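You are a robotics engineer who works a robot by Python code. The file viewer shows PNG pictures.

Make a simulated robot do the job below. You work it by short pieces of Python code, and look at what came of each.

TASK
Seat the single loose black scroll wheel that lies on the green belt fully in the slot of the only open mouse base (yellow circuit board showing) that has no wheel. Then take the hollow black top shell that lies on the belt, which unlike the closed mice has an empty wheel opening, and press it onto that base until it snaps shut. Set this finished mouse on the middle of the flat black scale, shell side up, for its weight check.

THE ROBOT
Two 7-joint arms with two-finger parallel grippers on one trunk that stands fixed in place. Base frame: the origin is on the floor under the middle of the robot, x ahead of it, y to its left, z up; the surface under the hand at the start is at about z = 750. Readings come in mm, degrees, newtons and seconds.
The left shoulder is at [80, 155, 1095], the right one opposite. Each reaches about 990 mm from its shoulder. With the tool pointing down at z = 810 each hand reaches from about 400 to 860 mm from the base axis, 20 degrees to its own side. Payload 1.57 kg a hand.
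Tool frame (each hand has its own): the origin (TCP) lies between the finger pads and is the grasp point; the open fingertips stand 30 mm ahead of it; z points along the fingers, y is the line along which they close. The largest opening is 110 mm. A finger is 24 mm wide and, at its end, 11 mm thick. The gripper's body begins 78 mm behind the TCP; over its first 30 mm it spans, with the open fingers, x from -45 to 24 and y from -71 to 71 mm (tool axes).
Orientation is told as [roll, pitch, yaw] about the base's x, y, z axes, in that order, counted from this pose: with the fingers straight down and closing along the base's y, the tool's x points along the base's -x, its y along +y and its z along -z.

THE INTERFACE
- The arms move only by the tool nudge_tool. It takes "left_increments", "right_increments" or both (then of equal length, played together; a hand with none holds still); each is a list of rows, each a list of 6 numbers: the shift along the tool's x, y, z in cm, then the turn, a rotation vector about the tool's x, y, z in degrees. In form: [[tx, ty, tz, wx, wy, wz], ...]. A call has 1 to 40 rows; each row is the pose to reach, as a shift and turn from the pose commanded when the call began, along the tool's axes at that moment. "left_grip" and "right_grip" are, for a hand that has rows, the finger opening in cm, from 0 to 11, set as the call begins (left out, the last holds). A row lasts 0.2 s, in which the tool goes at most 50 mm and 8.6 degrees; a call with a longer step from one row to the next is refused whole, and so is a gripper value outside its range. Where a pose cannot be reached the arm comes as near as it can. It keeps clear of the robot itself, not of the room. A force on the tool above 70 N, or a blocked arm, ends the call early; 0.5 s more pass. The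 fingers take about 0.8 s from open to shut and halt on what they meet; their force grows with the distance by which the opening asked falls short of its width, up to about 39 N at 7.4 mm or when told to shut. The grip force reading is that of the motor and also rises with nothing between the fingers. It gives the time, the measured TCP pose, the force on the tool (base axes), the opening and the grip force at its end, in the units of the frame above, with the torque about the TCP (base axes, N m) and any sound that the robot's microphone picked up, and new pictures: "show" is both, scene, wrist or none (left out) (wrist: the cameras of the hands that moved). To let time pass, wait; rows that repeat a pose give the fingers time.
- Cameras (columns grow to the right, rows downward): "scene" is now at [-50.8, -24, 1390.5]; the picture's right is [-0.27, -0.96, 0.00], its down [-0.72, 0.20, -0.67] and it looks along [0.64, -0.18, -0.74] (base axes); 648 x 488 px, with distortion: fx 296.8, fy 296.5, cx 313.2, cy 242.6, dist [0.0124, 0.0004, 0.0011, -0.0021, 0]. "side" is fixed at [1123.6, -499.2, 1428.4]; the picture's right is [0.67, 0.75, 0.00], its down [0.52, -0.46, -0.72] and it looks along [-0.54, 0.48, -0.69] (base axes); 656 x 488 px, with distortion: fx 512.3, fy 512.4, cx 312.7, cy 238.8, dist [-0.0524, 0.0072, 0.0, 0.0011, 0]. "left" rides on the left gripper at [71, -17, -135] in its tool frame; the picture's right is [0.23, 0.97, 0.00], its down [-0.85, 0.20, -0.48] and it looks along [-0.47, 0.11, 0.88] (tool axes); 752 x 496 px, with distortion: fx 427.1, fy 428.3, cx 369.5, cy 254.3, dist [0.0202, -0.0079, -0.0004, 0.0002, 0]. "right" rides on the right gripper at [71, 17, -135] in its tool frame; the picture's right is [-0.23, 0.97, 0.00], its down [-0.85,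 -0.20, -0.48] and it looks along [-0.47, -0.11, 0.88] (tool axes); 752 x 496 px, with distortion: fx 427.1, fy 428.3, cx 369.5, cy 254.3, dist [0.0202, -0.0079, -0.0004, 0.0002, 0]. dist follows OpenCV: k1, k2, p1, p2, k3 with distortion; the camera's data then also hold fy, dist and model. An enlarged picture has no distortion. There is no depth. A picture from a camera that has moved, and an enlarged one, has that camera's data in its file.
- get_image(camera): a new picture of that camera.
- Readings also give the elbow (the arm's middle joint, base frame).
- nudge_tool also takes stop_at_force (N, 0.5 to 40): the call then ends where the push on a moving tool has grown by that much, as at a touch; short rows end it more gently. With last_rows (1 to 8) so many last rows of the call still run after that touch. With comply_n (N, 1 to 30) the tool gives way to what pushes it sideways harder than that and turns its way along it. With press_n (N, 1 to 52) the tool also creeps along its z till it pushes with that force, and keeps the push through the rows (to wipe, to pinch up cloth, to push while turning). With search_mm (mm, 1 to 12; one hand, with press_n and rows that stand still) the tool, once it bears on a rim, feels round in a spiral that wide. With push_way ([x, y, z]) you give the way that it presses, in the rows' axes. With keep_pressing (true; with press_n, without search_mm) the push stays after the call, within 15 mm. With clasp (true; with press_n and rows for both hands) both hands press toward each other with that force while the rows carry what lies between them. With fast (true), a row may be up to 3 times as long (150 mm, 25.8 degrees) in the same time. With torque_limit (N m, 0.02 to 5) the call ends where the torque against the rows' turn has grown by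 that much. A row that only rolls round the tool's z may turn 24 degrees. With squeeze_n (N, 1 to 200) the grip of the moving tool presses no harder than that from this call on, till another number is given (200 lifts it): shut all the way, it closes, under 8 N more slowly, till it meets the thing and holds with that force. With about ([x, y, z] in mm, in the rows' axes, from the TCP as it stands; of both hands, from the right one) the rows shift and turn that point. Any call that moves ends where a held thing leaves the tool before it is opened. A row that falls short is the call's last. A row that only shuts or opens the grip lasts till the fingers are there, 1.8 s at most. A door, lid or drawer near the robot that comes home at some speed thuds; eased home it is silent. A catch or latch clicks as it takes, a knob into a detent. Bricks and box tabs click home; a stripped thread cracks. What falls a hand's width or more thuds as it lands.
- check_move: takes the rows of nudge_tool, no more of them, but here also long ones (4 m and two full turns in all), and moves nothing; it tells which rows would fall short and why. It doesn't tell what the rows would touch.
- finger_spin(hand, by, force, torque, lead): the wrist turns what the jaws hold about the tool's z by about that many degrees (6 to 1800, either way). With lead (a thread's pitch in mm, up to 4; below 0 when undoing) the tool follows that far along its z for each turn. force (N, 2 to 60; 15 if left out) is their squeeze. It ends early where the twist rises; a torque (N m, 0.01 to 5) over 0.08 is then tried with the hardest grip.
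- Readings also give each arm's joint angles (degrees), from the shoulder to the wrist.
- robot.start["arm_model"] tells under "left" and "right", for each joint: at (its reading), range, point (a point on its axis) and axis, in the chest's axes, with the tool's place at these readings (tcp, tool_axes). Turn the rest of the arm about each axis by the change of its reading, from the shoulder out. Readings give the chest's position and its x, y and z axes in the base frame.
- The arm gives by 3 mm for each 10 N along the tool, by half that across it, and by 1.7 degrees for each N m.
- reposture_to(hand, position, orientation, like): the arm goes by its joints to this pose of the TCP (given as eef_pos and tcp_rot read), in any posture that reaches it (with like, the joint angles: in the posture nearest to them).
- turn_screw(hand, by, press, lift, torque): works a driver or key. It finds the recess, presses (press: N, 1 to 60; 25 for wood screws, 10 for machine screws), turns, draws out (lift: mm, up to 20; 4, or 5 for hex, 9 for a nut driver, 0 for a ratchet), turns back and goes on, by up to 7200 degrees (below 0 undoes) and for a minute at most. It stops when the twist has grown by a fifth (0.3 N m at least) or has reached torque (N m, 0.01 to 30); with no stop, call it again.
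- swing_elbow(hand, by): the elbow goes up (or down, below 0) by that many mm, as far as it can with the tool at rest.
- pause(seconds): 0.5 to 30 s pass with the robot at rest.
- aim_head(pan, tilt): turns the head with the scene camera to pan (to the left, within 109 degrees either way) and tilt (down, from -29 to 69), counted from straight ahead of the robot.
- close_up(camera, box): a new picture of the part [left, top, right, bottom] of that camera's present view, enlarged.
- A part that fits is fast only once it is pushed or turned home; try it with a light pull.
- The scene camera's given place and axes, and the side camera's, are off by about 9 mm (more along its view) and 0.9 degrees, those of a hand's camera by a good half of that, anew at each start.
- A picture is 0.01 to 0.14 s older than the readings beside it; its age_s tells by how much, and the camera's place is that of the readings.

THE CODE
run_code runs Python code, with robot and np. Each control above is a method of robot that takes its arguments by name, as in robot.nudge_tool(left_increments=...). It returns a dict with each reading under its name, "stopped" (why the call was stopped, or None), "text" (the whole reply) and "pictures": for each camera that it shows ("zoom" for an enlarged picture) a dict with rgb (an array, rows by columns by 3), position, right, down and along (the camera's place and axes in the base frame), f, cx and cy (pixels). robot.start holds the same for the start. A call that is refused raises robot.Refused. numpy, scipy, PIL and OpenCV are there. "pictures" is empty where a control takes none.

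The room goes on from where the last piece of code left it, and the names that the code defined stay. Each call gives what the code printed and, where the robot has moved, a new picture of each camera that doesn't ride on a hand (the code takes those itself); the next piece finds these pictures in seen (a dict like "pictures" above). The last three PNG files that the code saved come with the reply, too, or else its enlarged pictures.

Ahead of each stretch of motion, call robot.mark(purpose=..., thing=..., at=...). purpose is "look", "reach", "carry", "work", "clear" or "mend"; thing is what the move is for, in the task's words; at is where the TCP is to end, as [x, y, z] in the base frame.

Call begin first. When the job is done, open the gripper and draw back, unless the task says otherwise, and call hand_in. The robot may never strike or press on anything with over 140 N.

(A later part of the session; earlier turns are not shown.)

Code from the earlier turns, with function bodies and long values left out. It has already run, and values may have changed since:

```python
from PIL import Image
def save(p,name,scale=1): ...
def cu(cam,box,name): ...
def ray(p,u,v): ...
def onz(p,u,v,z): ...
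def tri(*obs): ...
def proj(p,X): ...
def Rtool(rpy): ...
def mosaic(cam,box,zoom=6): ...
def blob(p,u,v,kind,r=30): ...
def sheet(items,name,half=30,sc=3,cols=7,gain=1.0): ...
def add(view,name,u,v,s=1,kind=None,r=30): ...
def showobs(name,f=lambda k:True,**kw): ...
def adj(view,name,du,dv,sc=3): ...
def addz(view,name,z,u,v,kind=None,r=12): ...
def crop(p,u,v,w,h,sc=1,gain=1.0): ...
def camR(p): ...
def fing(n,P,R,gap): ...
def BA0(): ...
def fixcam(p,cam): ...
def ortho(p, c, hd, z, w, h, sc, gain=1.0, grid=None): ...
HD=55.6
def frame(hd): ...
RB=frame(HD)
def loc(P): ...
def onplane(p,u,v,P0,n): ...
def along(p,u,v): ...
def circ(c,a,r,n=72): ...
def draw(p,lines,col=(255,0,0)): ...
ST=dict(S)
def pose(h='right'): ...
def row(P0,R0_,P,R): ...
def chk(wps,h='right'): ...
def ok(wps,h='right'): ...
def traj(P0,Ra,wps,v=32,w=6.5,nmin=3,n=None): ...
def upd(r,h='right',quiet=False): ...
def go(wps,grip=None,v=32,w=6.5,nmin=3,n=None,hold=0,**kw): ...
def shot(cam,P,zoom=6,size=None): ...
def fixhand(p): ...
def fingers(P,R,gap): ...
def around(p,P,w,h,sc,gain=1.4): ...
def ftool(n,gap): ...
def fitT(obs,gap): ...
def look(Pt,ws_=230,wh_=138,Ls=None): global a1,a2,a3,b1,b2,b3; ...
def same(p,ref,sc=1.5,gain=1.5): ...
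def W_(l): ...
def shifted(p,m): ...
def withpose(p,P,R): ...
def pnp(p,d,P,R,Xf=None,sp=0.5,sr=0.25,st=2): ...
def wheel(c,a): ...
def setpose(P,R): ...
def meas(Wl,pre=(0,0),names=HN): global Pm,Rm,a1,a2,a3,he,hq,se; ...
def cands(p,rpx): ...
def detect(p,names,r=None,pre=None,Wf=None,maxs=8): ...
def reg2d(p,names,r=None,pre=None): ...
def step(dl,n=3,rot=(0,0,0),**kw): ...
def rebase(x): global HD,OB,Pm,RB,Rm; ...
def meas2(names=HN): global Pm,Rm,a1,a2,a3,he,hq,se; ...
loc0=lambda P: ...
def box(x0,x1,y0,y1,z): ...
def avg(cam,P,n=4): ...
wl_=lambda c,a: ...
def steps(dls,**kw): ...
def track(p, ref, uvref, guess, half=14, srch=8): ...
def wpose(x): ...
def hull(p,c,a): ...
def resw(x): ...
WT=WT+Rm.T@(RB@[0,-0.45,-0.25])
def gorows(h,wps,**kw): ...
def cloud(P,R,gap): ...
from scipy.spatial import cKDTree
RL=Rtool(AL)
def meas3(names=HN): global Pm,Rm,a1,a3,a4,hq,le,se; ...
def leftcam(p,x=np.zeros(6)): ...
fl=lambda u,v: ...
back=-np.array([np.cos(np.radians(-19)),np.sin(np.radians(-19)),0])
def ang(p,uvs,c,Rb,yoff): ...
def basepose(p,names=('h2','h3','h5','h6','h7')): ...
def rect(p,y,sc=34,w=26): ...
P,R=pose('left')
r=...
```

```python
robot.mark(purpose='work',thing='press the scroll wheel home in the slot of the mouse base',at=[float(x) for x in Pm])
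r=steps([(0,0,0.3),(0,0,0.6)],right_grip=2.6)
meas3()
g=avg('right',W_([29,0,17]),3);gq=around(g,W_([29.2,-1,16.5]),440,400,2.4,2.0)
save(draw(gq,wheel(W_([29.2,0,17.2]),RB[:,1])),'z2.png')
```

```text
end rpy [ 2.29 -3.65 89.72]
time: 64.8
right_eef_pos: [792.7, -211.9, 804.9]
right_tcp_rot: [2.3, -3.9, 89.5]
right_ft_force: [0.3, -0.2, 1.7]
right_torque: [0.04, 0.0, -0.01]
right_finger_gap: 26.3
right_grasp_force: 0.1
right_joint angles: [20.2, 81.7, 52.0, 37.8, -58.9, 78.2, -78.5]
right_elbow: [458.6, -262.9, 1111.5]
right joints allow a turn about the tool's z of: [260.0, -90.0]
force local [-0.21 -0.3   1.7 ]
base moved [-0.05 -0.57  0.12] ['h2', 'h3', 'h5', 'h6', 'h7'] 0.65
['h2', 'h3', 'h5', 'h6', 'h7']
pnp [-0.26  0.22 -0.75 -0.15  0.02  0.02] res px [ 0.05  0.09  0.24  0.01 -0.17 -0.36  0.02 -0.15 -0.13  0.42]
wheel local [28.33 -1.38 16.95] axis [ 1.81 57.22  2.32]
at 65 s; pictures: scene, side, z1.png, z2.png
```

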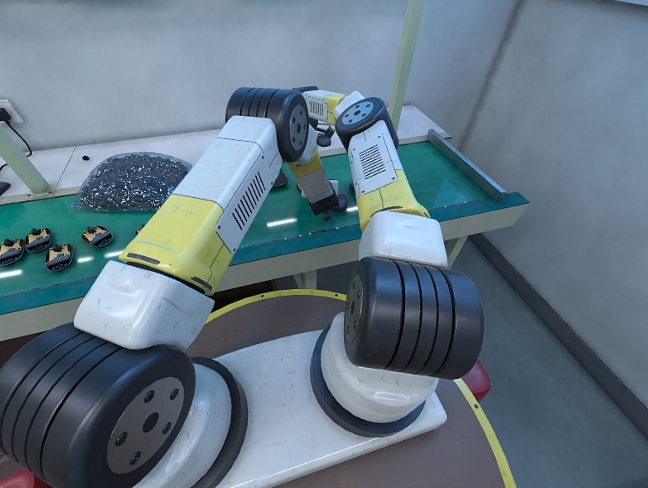

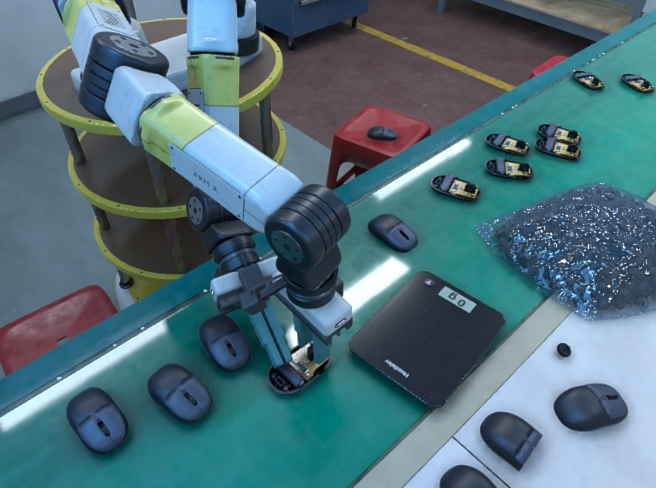

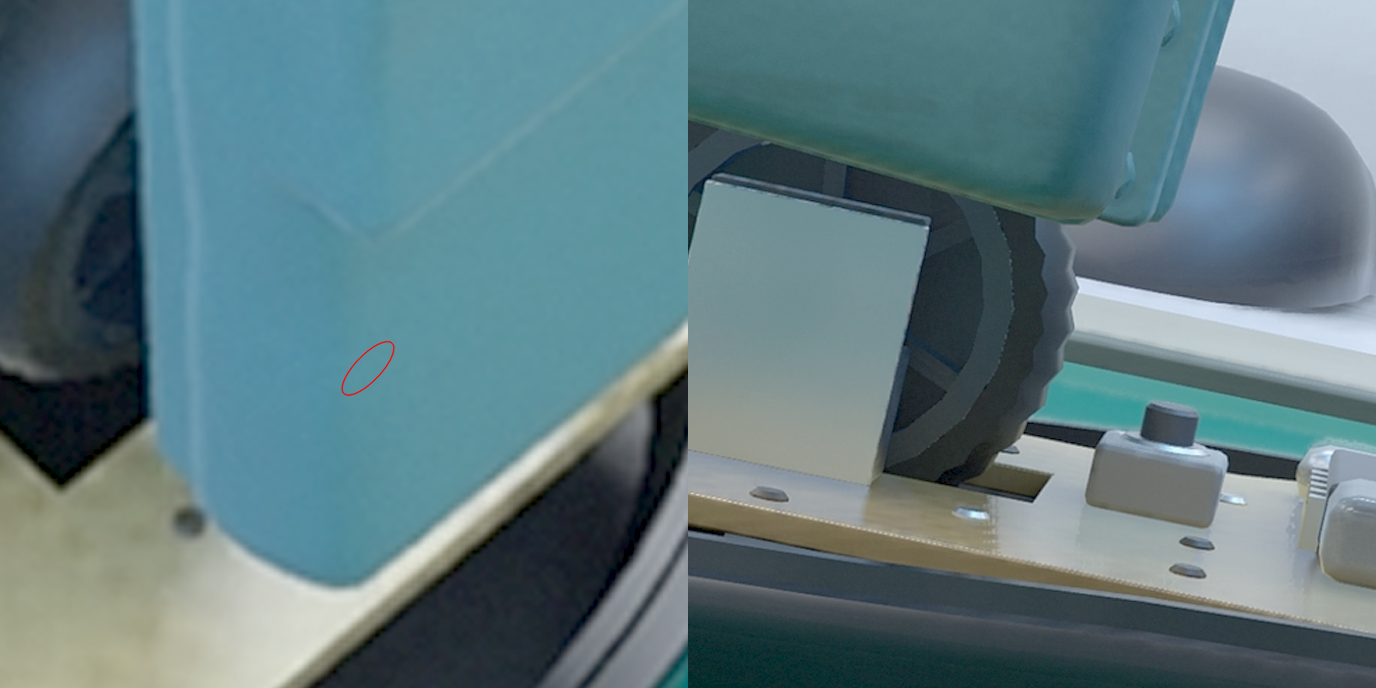

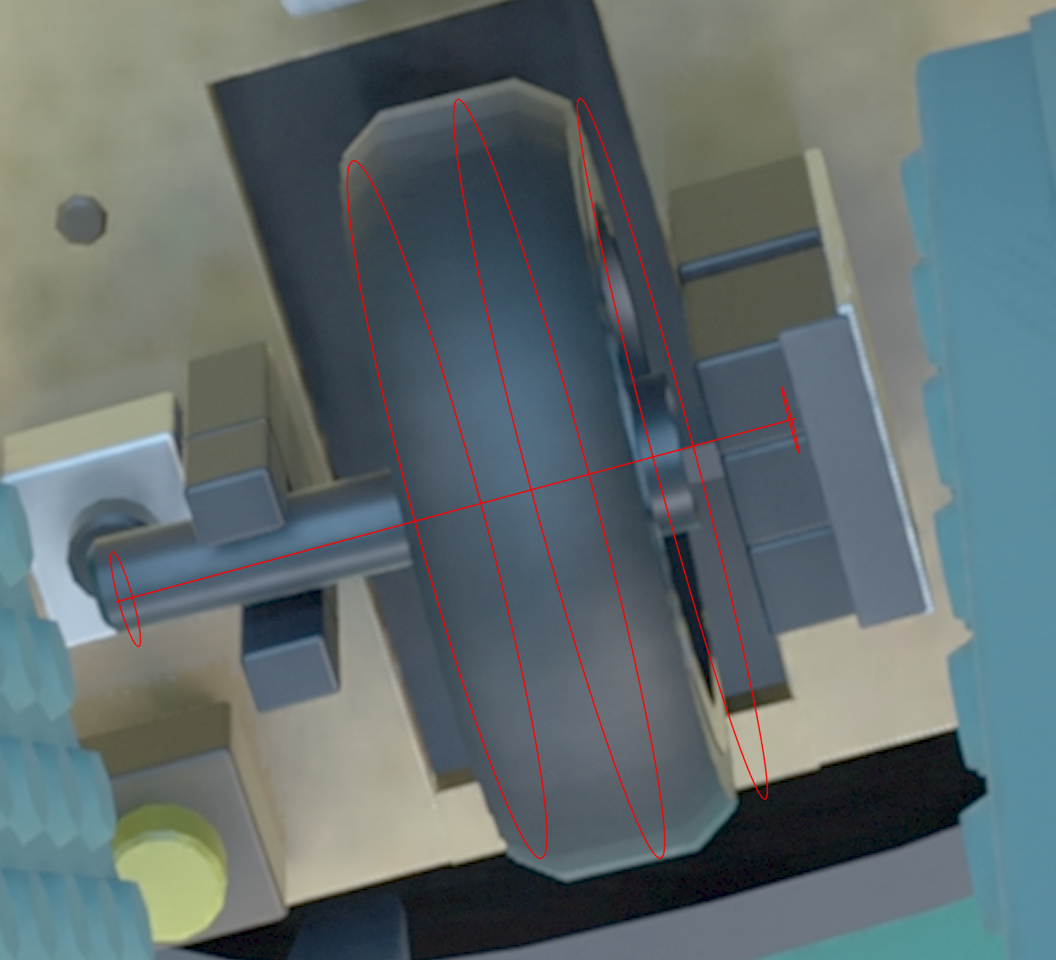

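```python
P,R=pose('left');print(P,ST['left_tcp_rot'])
fw=-back
first=[(P+fw*0.6+[0,0,6],R),(P+fw*1.6+[0,0,15],R),(P+fw*2.4+[0,0,24],R),(P+fw*1.0+[0,0,32],R)]
rest=traj(first[-1][0],R,[((690,-215,850),(0,-60,-13)),((615,-20,965),(0,-32,-6)),((560,290,1060),(0,-5,0))],v=32)
rowsL=[[float(x) for x in row(P,R,a,b)] for a,b in first+rest];n=len(rowsL)
Rp=Rtool((-1.5,-1.0,HD));Pp=W_([29.2,2.6,17.0])-Rp@WT
tr=[(Pm,Rm)]*(n-6)+traj(Pm,Rm,[(Pp,Rp)],n=6)
rowsR=[[float(x) for x in row(Pm,Rm,a,b)] for a,b in tr]
T_=cKDTree(cloud(Pm,Rm,26));print(n,[round(T_.query(cloud(a-[0,0,min(17,a[2]-P[2])],b,3))[0].min()) for a,b in (first+rest)[:12]])
ck=robot.check_move(left_increments=rowsL,right_increments=rowsR)['text'];print(ck)
```

```text
[ 755.2 -255.4  790. ] [-0.9, -64.2, -12.5]
35 [17, 17, 17, 14, 15, 15, 13, 10, 15, 29, 42, 48]
every row is in reach
at 65 s; pictures: scene, side
```

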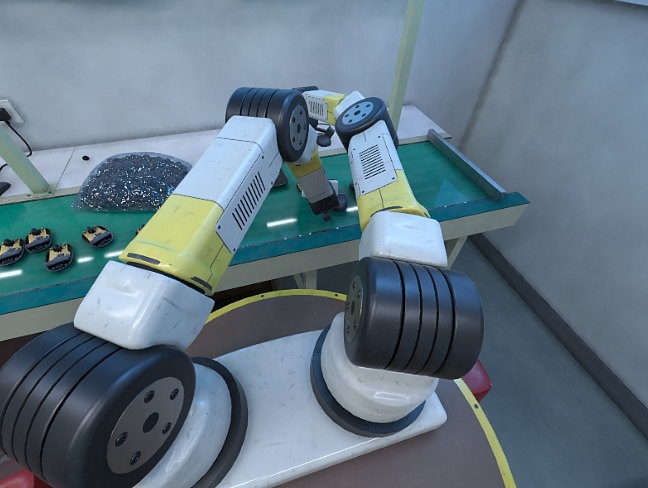

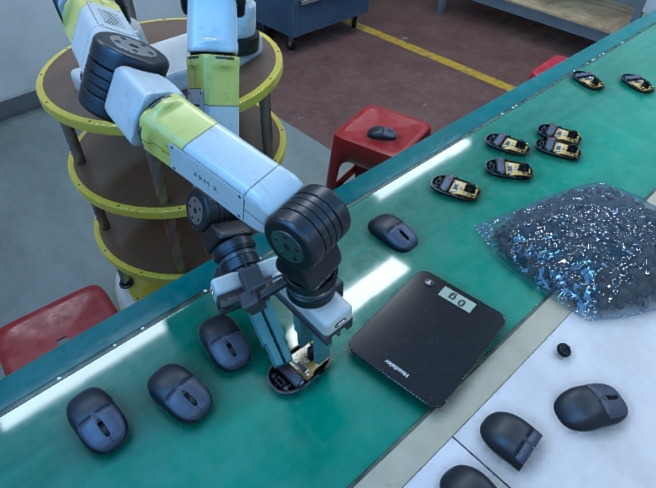

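```python
robot.mark(purpose='clear',thing='left hand lets go of the mouse base',at=[560,290,1060])
rowsL=[[float(x) for x in RL.T@(fw*a+[0,0,b])/10]+[0,0,0] for a,b in[(0.5,5),(1.4,13),(2.2,20)]]
r=robot.nudge_tool(left_increments=rowsL);upd(r,'left',quiet=True);print(r['left_eef_pos'],r['left_tcp_rot'],r['left_ft_force'],r['right_ft_force'])
Fz=r['left_ft_force'][2]
P,R=pose('left');extra=max(0,Fz)*0.65
if Fz<16:
    w=[(P+[0,0,extra+4],RL),(P-fw*35+[0,0,extra+20],RL),(np.array([680,-212,850+extra]),(0,-58,-13)),((615,-20,965+extra),(0,-32,-6)),((560,290,1060+extra),(0,-5,0))]
    first=[(P+[0,0,extra+3],RL)];rest=traj(first[0][0],RL,w[1:],v=32)
    rowsL=[[float(x) for x in row(P,RL,a,b)] for a,b in first+rest];n=len(rowsL)
    tr=[(Pm,Rm)]*(n-6)+traj(Pm,Rm,[(Pp,Rp)],n=6);rowsR=[[float(x) for x in row(Pm,Rm,a,b)] for a,b in tr]
    ck=robot.check_move(left_increments=rowsL,right_increments=rowsR)['text'];print(n,ck)
    if 'every row' in ck:
        r=robot.nudge_tool(left_increments=rowsL,right_increments=rowsR);upd(r,'left');meas2()
```

```text
[753.8, -252.6, 790.9] [-0.8, -61.9, -12.9] [-3.1, 0.1, 11.0] [-0.3, 0.2, 0.2]
33 every row is in reach
time: 73.3
left_eef_pos: [561.6, 292.0, 1059.8]
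left_tcp_rot: [0.0, -5.2, -0.4]
left_ft_force: [0.9, 0.0, 0.8]
left_torque: [0.01, -0.01, 0.01]
left_finger_gap: 3.5
left_grasp_force: 0.0
left_joint angles: [-39.5, 33.4, -72.9, 103.7, 31.1, 58.9, -43.4]
left_elbow: [277.6, 92.4, 1429.1]
right_eef_pos: [785.1, -210.6, 802.5]
right_tcp_rot: [-1.3, -1.3, 91.6]
right_ft_force: [0.0, -0.2, -0.7]
right_torque: [0.03, -0.03, 0.03]
right_finger_gap: 26.3
right_grasp_force: 0.1
right_joint angles: [24.1, 77.1, 50.6, 51.7, -61.7, 70.5, -72.7]
right_elbow: [446.0, -294.4, 1137.7]
left joints allow a turn about the tool's z of: [150.0, -240.0]
right joints allow a turn about the tool's z of: [280.0, -100.0]
base moved [ 0.47 -0.28 -0.08] ['h2', 'h3', 'h5', 'h6', 'h7'] 0.46
['h1', 'h2', 'h3', 'h5', 'h6', 'h7']
pnp [ 0.69  1.35  0.34 -0.05 -0.05 -0.1 ] res px [ 0.11 -0.01 -0.03 -0.    0.23 -0.02 -0.31 -0.13 -0.09 -0.14  0.04  0.39]
wheel local [28.79  3.21 15.59] axis [-0.07 57.28 -1.35]
['h1', 'h2', 'h4'] shift [ 0.06 -0.09] spread [0.12 0.2 ]
at 73 s; pictures: scene, side, z1.png, z2.png
```

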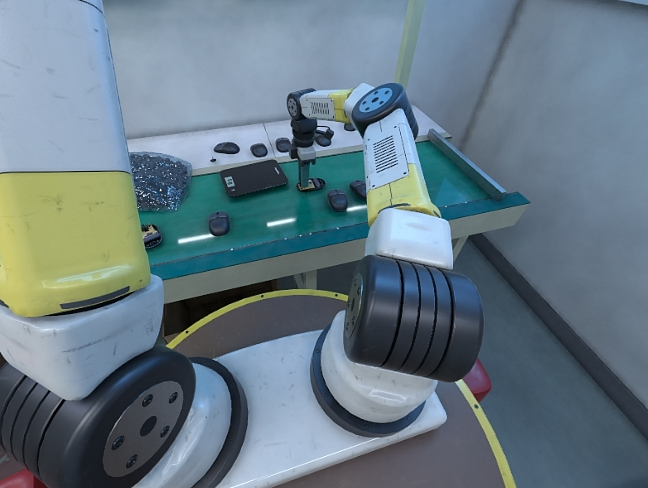

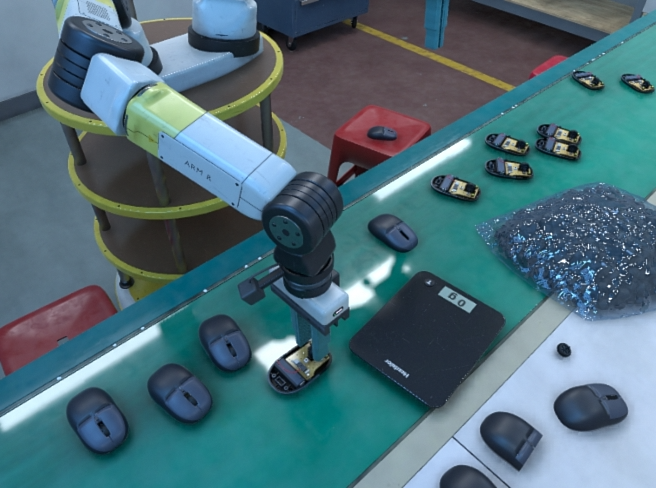

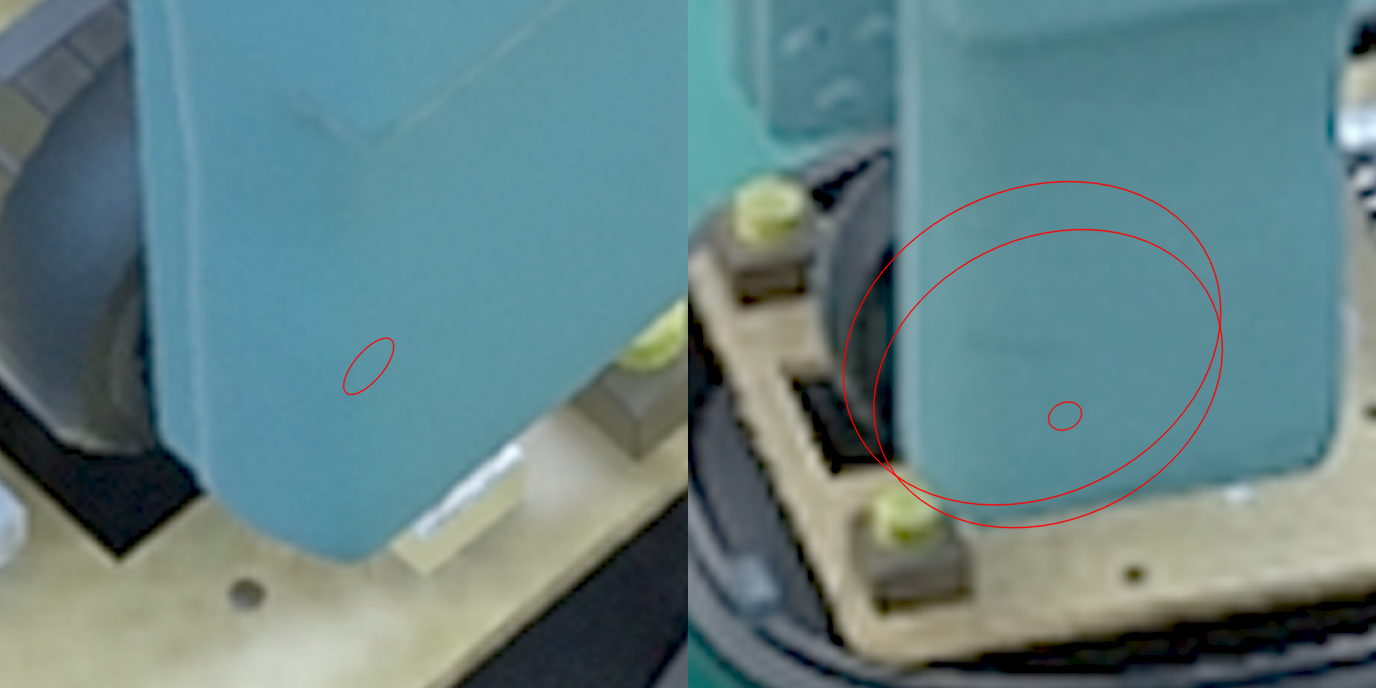

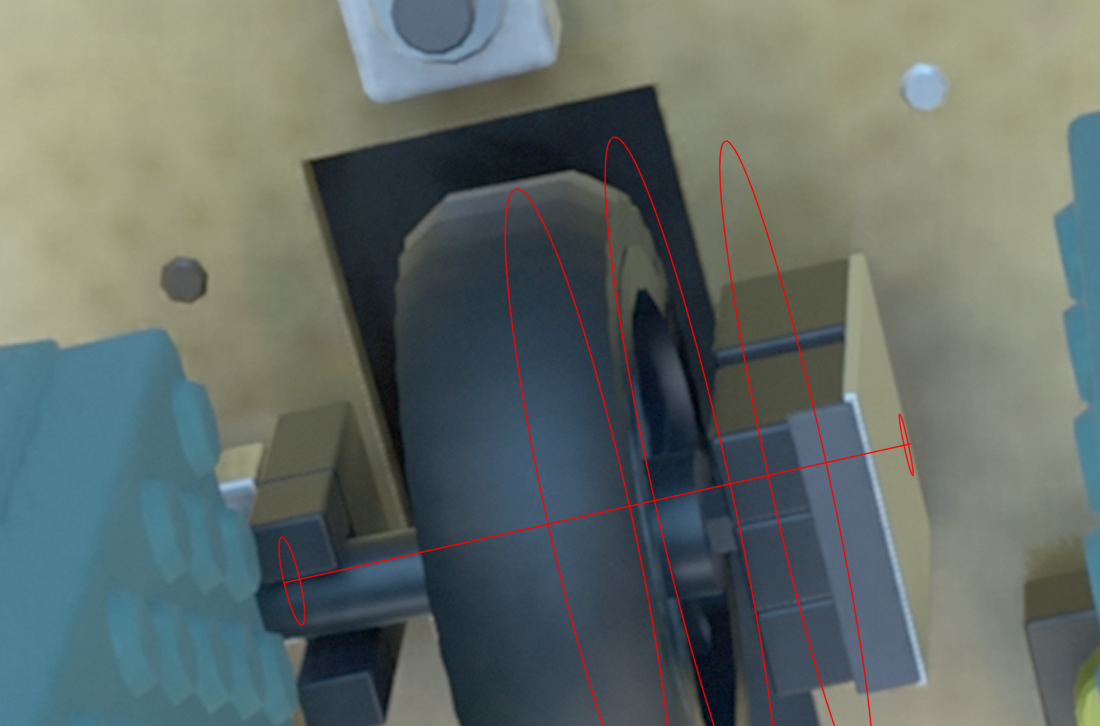

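```python
robot.mark(purpose='work',thing='press the scroll wheel home in the slot of the mouse base',at=[float(x) for x in Pm+RB@[0.4,-0.8,-2.7]])
r=steps([(0.15,-0.3,-0.9),(0.3,-0.6,-1.9),(0.4,-0.8,-2.8)],stop_at_force=2.5)
meas2()
g0=avg('right',W_([29,0,17]),2);g0=around(g0,W_([29.2,-1,16.5]),400,400,1.7,2.0)
save(draw(g0,wheel(W_([29.2,0,17.2]),RB[:,1])),'z2.png')
```

```text
end rpy [-1.35 -1.25 91.5 ]
time: 74.7
right_eef_pos: [785.5, -209.8, 799.1]
right_tcp_rot: [-1.3, -1.3, 91.6]
right_ft_force: [-0.8, -0.7, 1.4]
right_torque: [-0.02, -0.01, -0.04]
right_finger_gap: 26.3
right_grasp_force: 0.1
right_joint angles: [23.8, 77.5, 50.4, 51.3, -61.8, 70.4, -72.7]
right_elbow: [446.6, -291.1, 1136.2]
right joints allow a turn about the tool's z of: [260.0, -100.0]
stopped in row 3 (right hand): the force on the tool changed by as much as was asked; the commanded pose now lies on the row's line, as far along as the tool got
force local [-0.68  0.82  1.4 ]
base moved [ 0.02 -0.03  0.  ] ['h2', 'h3', 'h5', 'h6', 'h7'] 0.54
['h1', 'h2', 'h3', 'h5', 'h6', 'h7']
pnp [ 1.18  1.38  0.66  0.   -0.05 -0.11] res px [ 0.02 -0.13  0.08  0.04  0.21  0.02 -0.49 -0.17 -0.24 -0.05  0.24  0.36]
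wheel local [29.62  2.32 12.51] axis [-0.06 57.28 -1.35]
['h1', 'h2', 'h4'] shift [-0.08  0.03] spread [0.17 0.23]
at 75 s; pictures: scene, side, z1.png, z2.png
```

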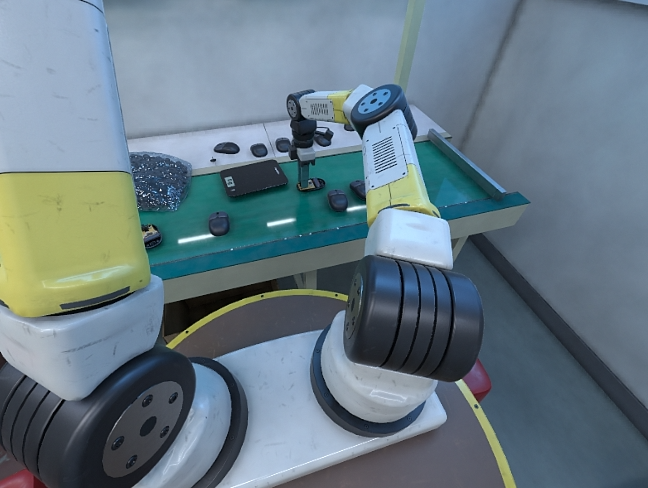

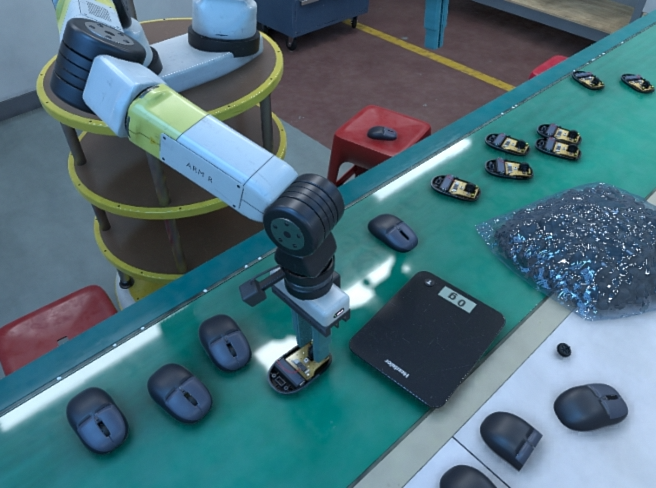

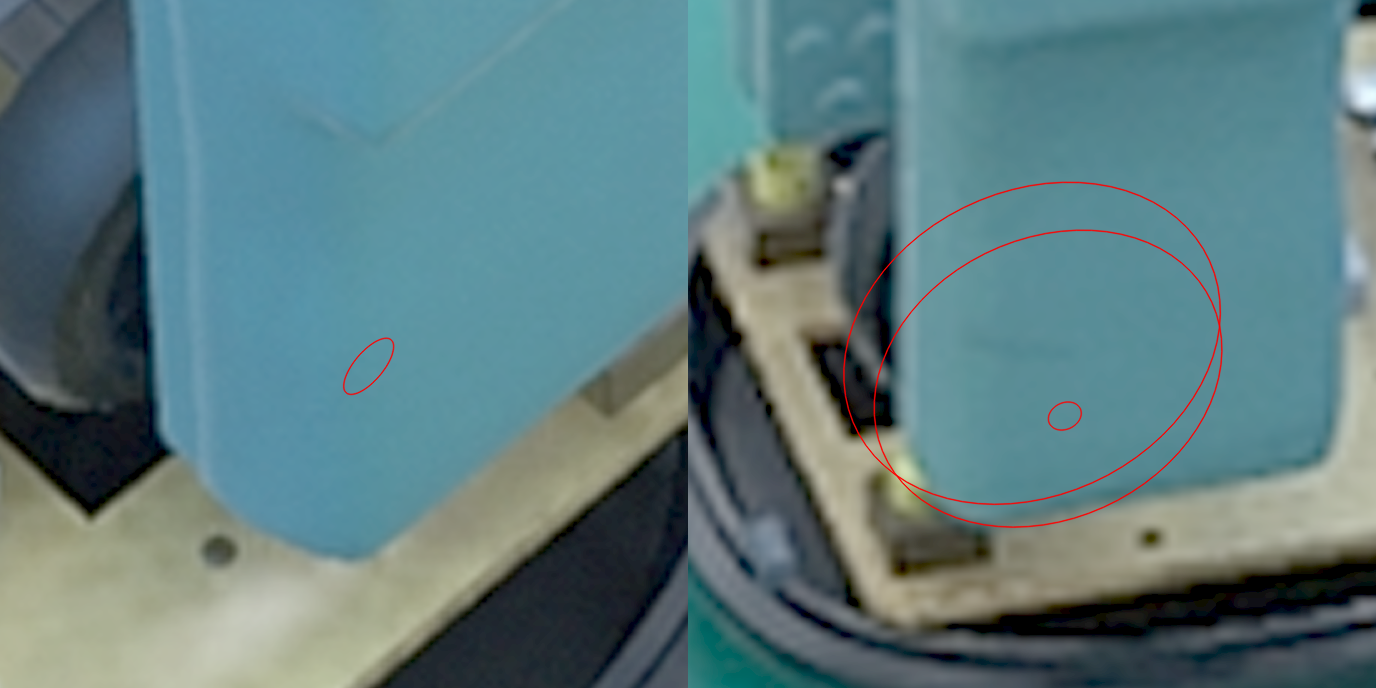

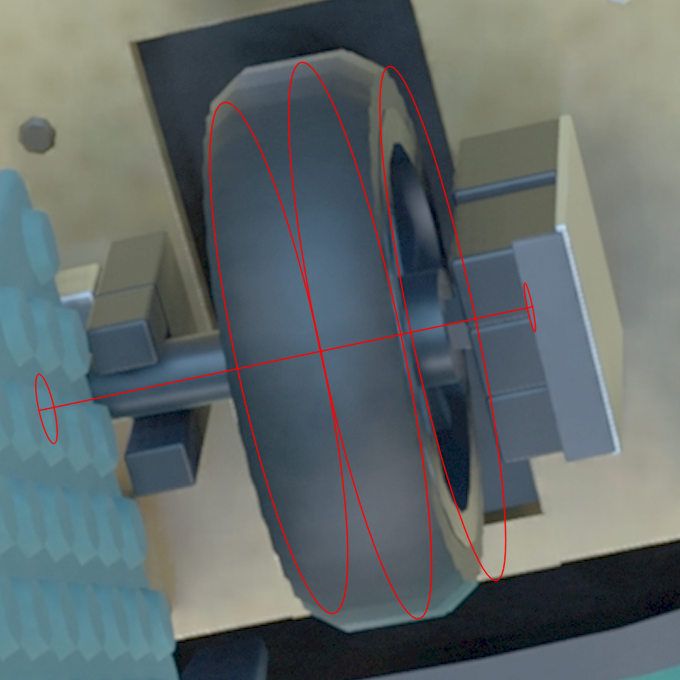

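```python
robot.mark(purpose='work',thing='press the scroll wheel home in the slot of the mouse base',at=[float(x) for x in Pm+RB@[0,0,0.7]])
r=steps([(0,0,0.7)])
meas2()
zt=loc(Pm+Rm@WT)[2]
if 12.8<zt<13.9:
    r=steps([(0,0,0)],right_grip=0,squeeze_n=18)
    meas2()
    g1=avg('right',W_([29,0,17]),2);g1=around(g1,W_([29.2,-1,16.5]),400,400,1.7,2.0)
    Image.fromarray(np.hstack([g1['rgb'],draw(g1,wheel(W_([29.2,0,17.2]),RB[:,1]))['rgb']])).save('z2.png')
```

```text
end rpy [-1.35 -1.3  91.49]
time: 75.2
right_eef_pos: [785.4, -209.6, 799.3]
right_tcp_rot: [-1.3, -1.3, 91.6]
right_ft_force: [0.0, -0.1, 0.5]
right_torque: [-0.01, 0.04, 0.01]
right_finger_gap: 26.3
right_grasp_force: 0.1
right_joint angles: [23.9, 77.5, 50.4, 51.2, -61.7, 70.4, -72.9]
right_elbow: [446.6, -291.1, 1136.2]
right joints allow a turn about the tool's z of: [260.0, -100.0]
force local [-0.1  0.   0.5]
base moved [ 0.02 -0.    0.09] ['h2', 'h3', 'h5', 'h6', 'h7'] 0.69
['h1', 'h2', 'h3', 'h5', 'h6', 'h7']
pnp [ 1.29  0.78  0.48 -0.04 -0.06  0.  ] res px [-0.01 -0.07  0.03 -0.02  0.3   0.07 -0.38 -0.17 -0.07 -0.09  0.06  0.33]
wheel local [29.17  2.27 12.53] axis [-0.08 57.28 -1.36]
['h1', 'h2', 'h4'] shift [-0.11 -0.16] spread [0.1  0.17]
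at 75 s; pictures: scene, side, z1.png, z2.png
```

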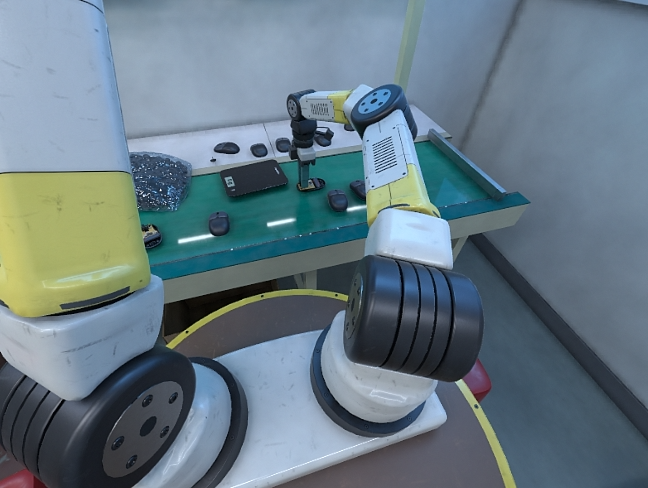

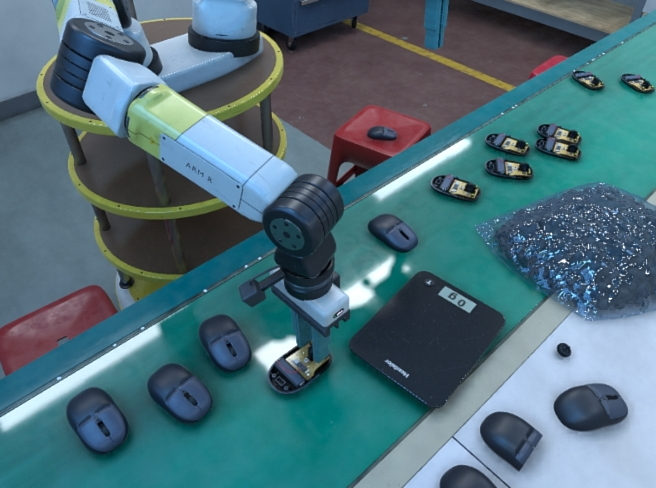

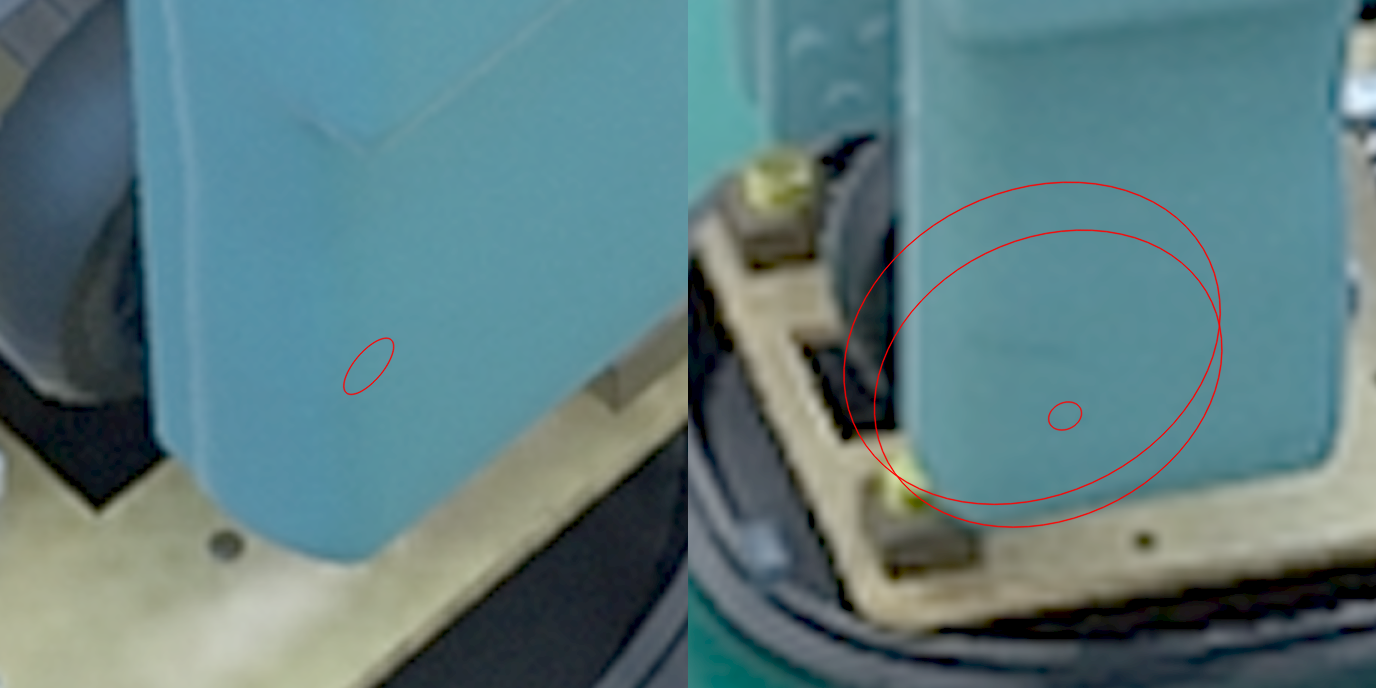

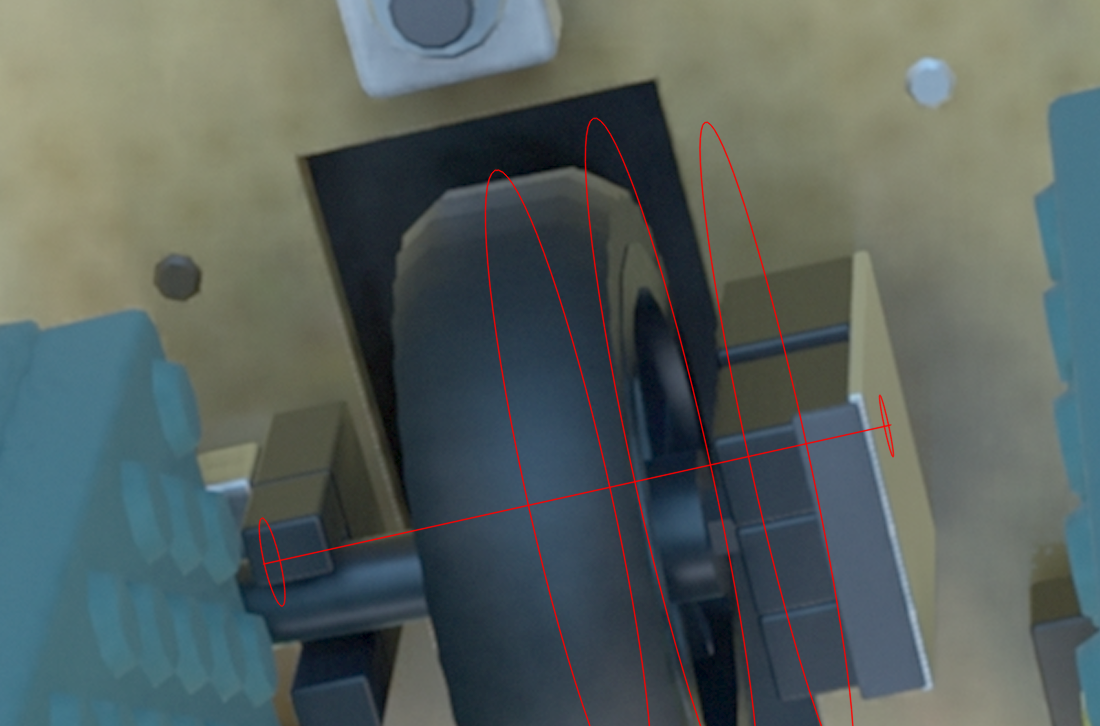

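```python
r=steps([(0,0,0.6)])
meas2()
zt=loc(Pm+Rm@WT)[2]
if 12.7<zt<14.0:
    r=steps([(0,0,0)],right_grip=0,squeeze_n=18)
    meas2()
    g1=avg('right',W_([29,0,17]),2);g1=around(g1,W_([29.2,-1,16.5]),400,400,1.7,2.0)
    Image.fromarray(np.hstack([g1['rgb'],draw(g1,wheel(W_([29.2,0,17.2]),RB[:,1]))['rgb']])).save('z2.png')
```

```text
end rpy [-1.36 -1.26 91.6 ]
time: 75.5
right_eef_pos: [785.4, -209.6, 799.3]
right_tcp_rot: [-1.3, -1.3, 91.6]
right_ft_force: [-0.5, -0.4, 1.2]
right_torque: [0.01, -0.01, 0.02]
right_finger_gap: 26.3
right_grasp_force: 0.0
right_joint angles: [23.9, 77.5, 50.4, 51.2, -61.7, 70.4, -72.9]
right_elbow: [446.6, -291.1, 1136.2]
right joints allow a turn about the tool's z of: [260.0, -100.0]
force local [-0.39  0.51  1.2 ]
base moved [ 0.01 -0.   -0.02] ['h2', 'h3', 'h5', 'h6', 'h7'] 0.64
['h1', 'h2', 'h3', 'h5', 'h6', 'h7']
pnp [ 1.31  0.33  0.46 -0.02 -0.08 -0.03] res px [ 0.07 -0.1  -0.03 -0.11  0.24  0.16 -0.42 -0.1  -0.13 -0.14  0.14  0.38]
wheel local [28.73  2.27 12.52] axis [-0.07 57.28 -1.37]
['h1', 'h2', 'h4'] shift [0.02 0.05] spread [0.11 0.36]
at 76 s; pictures: scene, side, z1.png, z2.png
```

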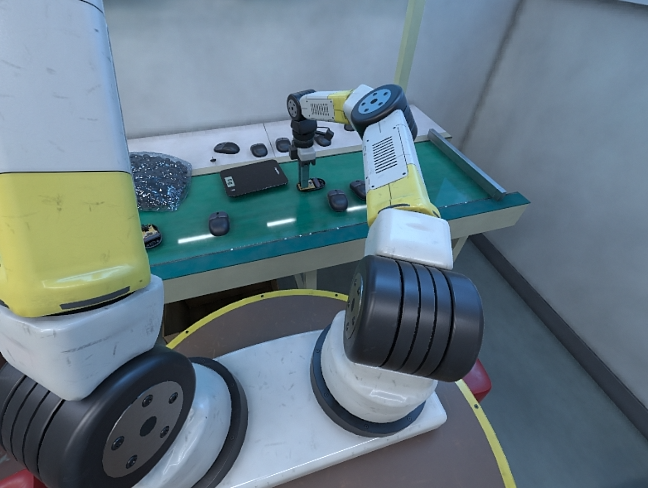

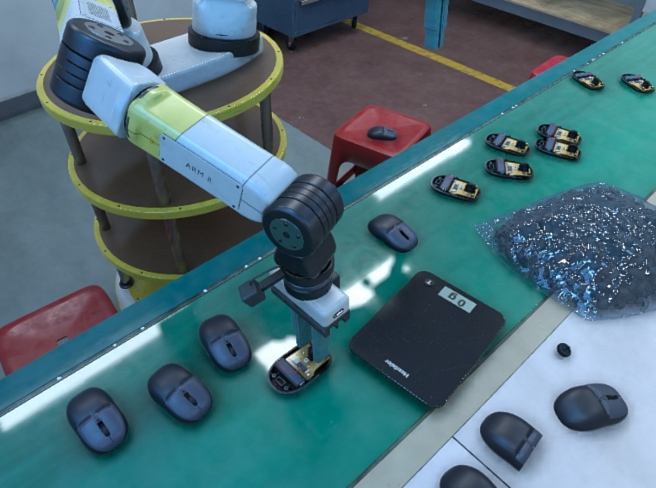

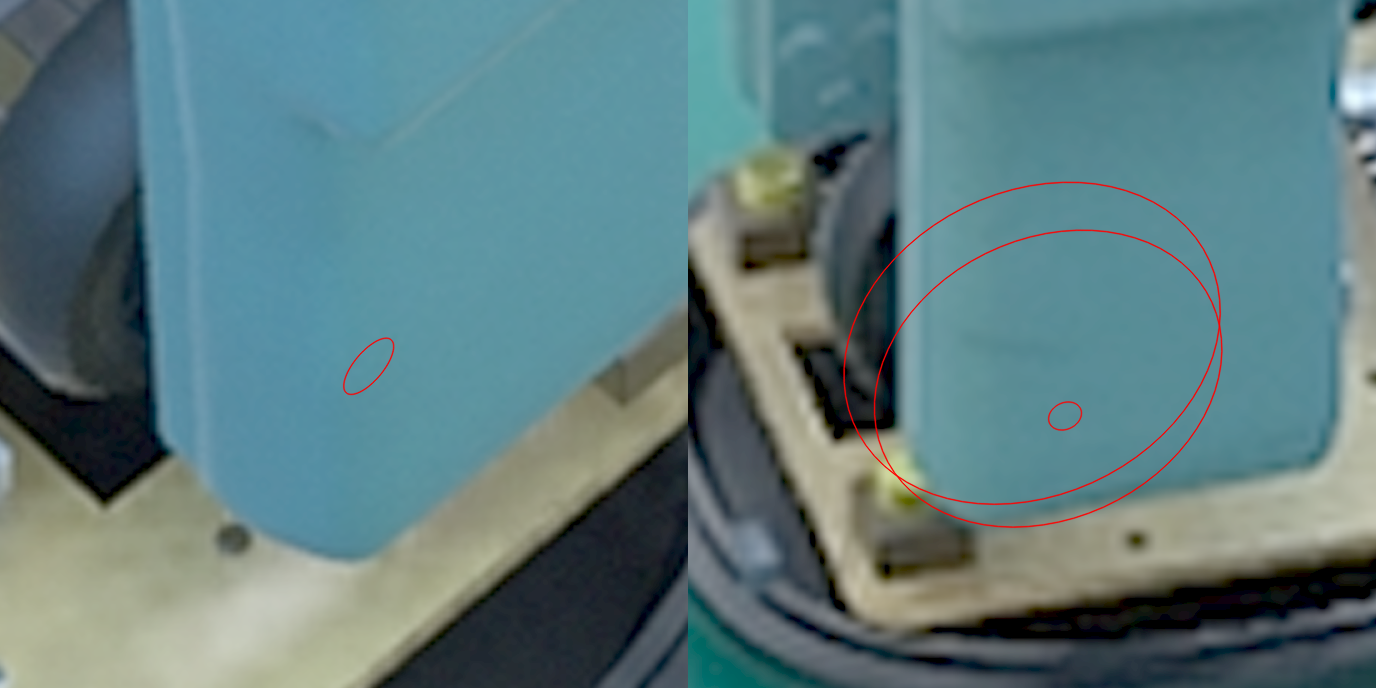

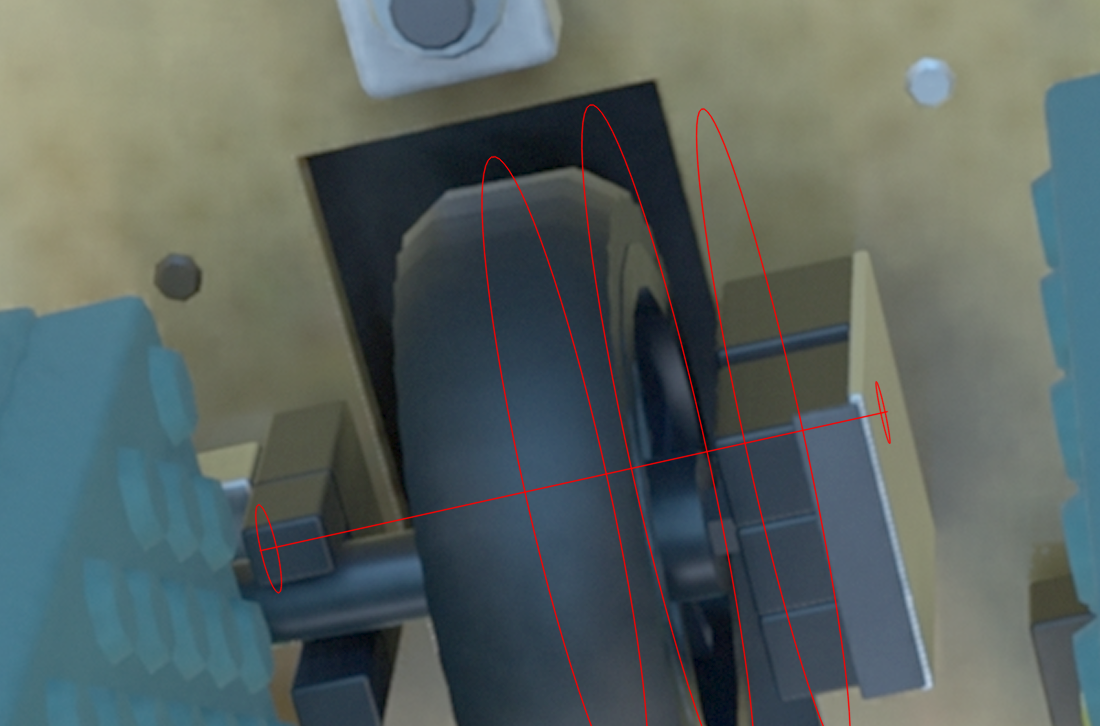

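```python
r=steps([(0.2,0.1,0.4),(0.4,0.2,0.8)])
meas2()
zt=loc(Pm+Rm@WT)[2]
if 12.7<zt<14.0:
    r=steps([(0,0,0)],right_grip=0,squeeze_n=18)
    meas2()
    g1=avg('right',W_([29,0,17]),2);g1=around(g1,W_([29.2,-1,16.5]),400,400,1.7,2.0)
    Image.fromarray(np.hstack([g1['rgb'],draw(g1,wheel(W_([29.2,0,17.2]),RB[:,1]))['rgb']])).save('z2.png')
```

```text
end rpy [-1.38 -1.28 91.58]
time: 76.1
right_eef_pos: [785.8, -209.1, 801.7]
right_tcp_rot: [-1.3, -1.3, 91.6]
right_ft_force: [-0.7, -0.1, 0.3]
right_torque: [0.03, -0.01, 0.0]
right_finger_gap: 26.3
right_grasp_force: 0.0
right_joint angles: [23.9, 77.3, 50.4, 51.5, -61.7, 70.4, -72.7]
right_elbow: [450.0, -292.8, 1136.7]
right joints allow a turn about the tool's z of: [260.0, -100.0]
force local [-0.08  0.7   0.3 ]
base moved [-0.02  0.01 -0.03] ['h2', 'h3', 'h5', 'h6', 'h7'] 0.47
['h1', 'h2', 'h3', 'h5', 'h6', 'h7']
pnp [ 0.44  1.04 -0.8   0.01 -0.08 -0.01] res px [ 0.02  0.03  0.03 -0.04  0.22 -0.17 -0.32  0.03 -0.22 -0.16  0.19  0.39]
wheel local [30.    2.71 13.66] axis [-0.12 57.28 -1.38]
['h1', 'h2', 'h4'] shift [-0.2  -0.04] spread [0.09 0.3 ]
end rpy [-1.38 -1.3  91.6 ]
time: 77.6
right_eef_pos: [786.4, -208.9, 802.3]
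right_tcp_rot: [-1.3, -1.1, 91.7]
right_ft_force: [-0.8, 0.3, 2.5]
right_mean force: [-0.18, -0.17, 0.89]
right_torque: [0.01, 0.04, 0.02]
right_finger_gap: 5.9
right_grasp_force: 24.4
right_joint angles: [23.5, 77.2, 50.2, 51.1, -61.7, 70.8, -72.7]
right_elbow: [449.4, -290.0, 1133.7]
right joints allow a turn about the tool's z of: [260.0, -100.0]
force local [-0.17  0.18  0.89]
base moved [-0.69  1.76  1.75] ['h2', 'h3', 'h5', 'h6', 'h7'] 0.49
['h1', 'h2', 'h3', 'h4', 'h5', 'h6', 'h7']
pnp [ 0.61  0.74  0.53 -0.08 -0.08 -0.02] res px [ 0.08 -0.   -0.01 -0.01  0.31  0.08 -0.   -0.1  -0.33 -0.12 -0.07 -0.14
 -0.    0.33]
wheel local [30.37 -0.73 15.58] axis [ 1.54 57.26 -1.37]
['h1', 'h2', 'h4'] shift [-0.12 -0.13] spread [0.19 0.27]
at 78 s; pictures: scene, side, z1.png, z2.png
```

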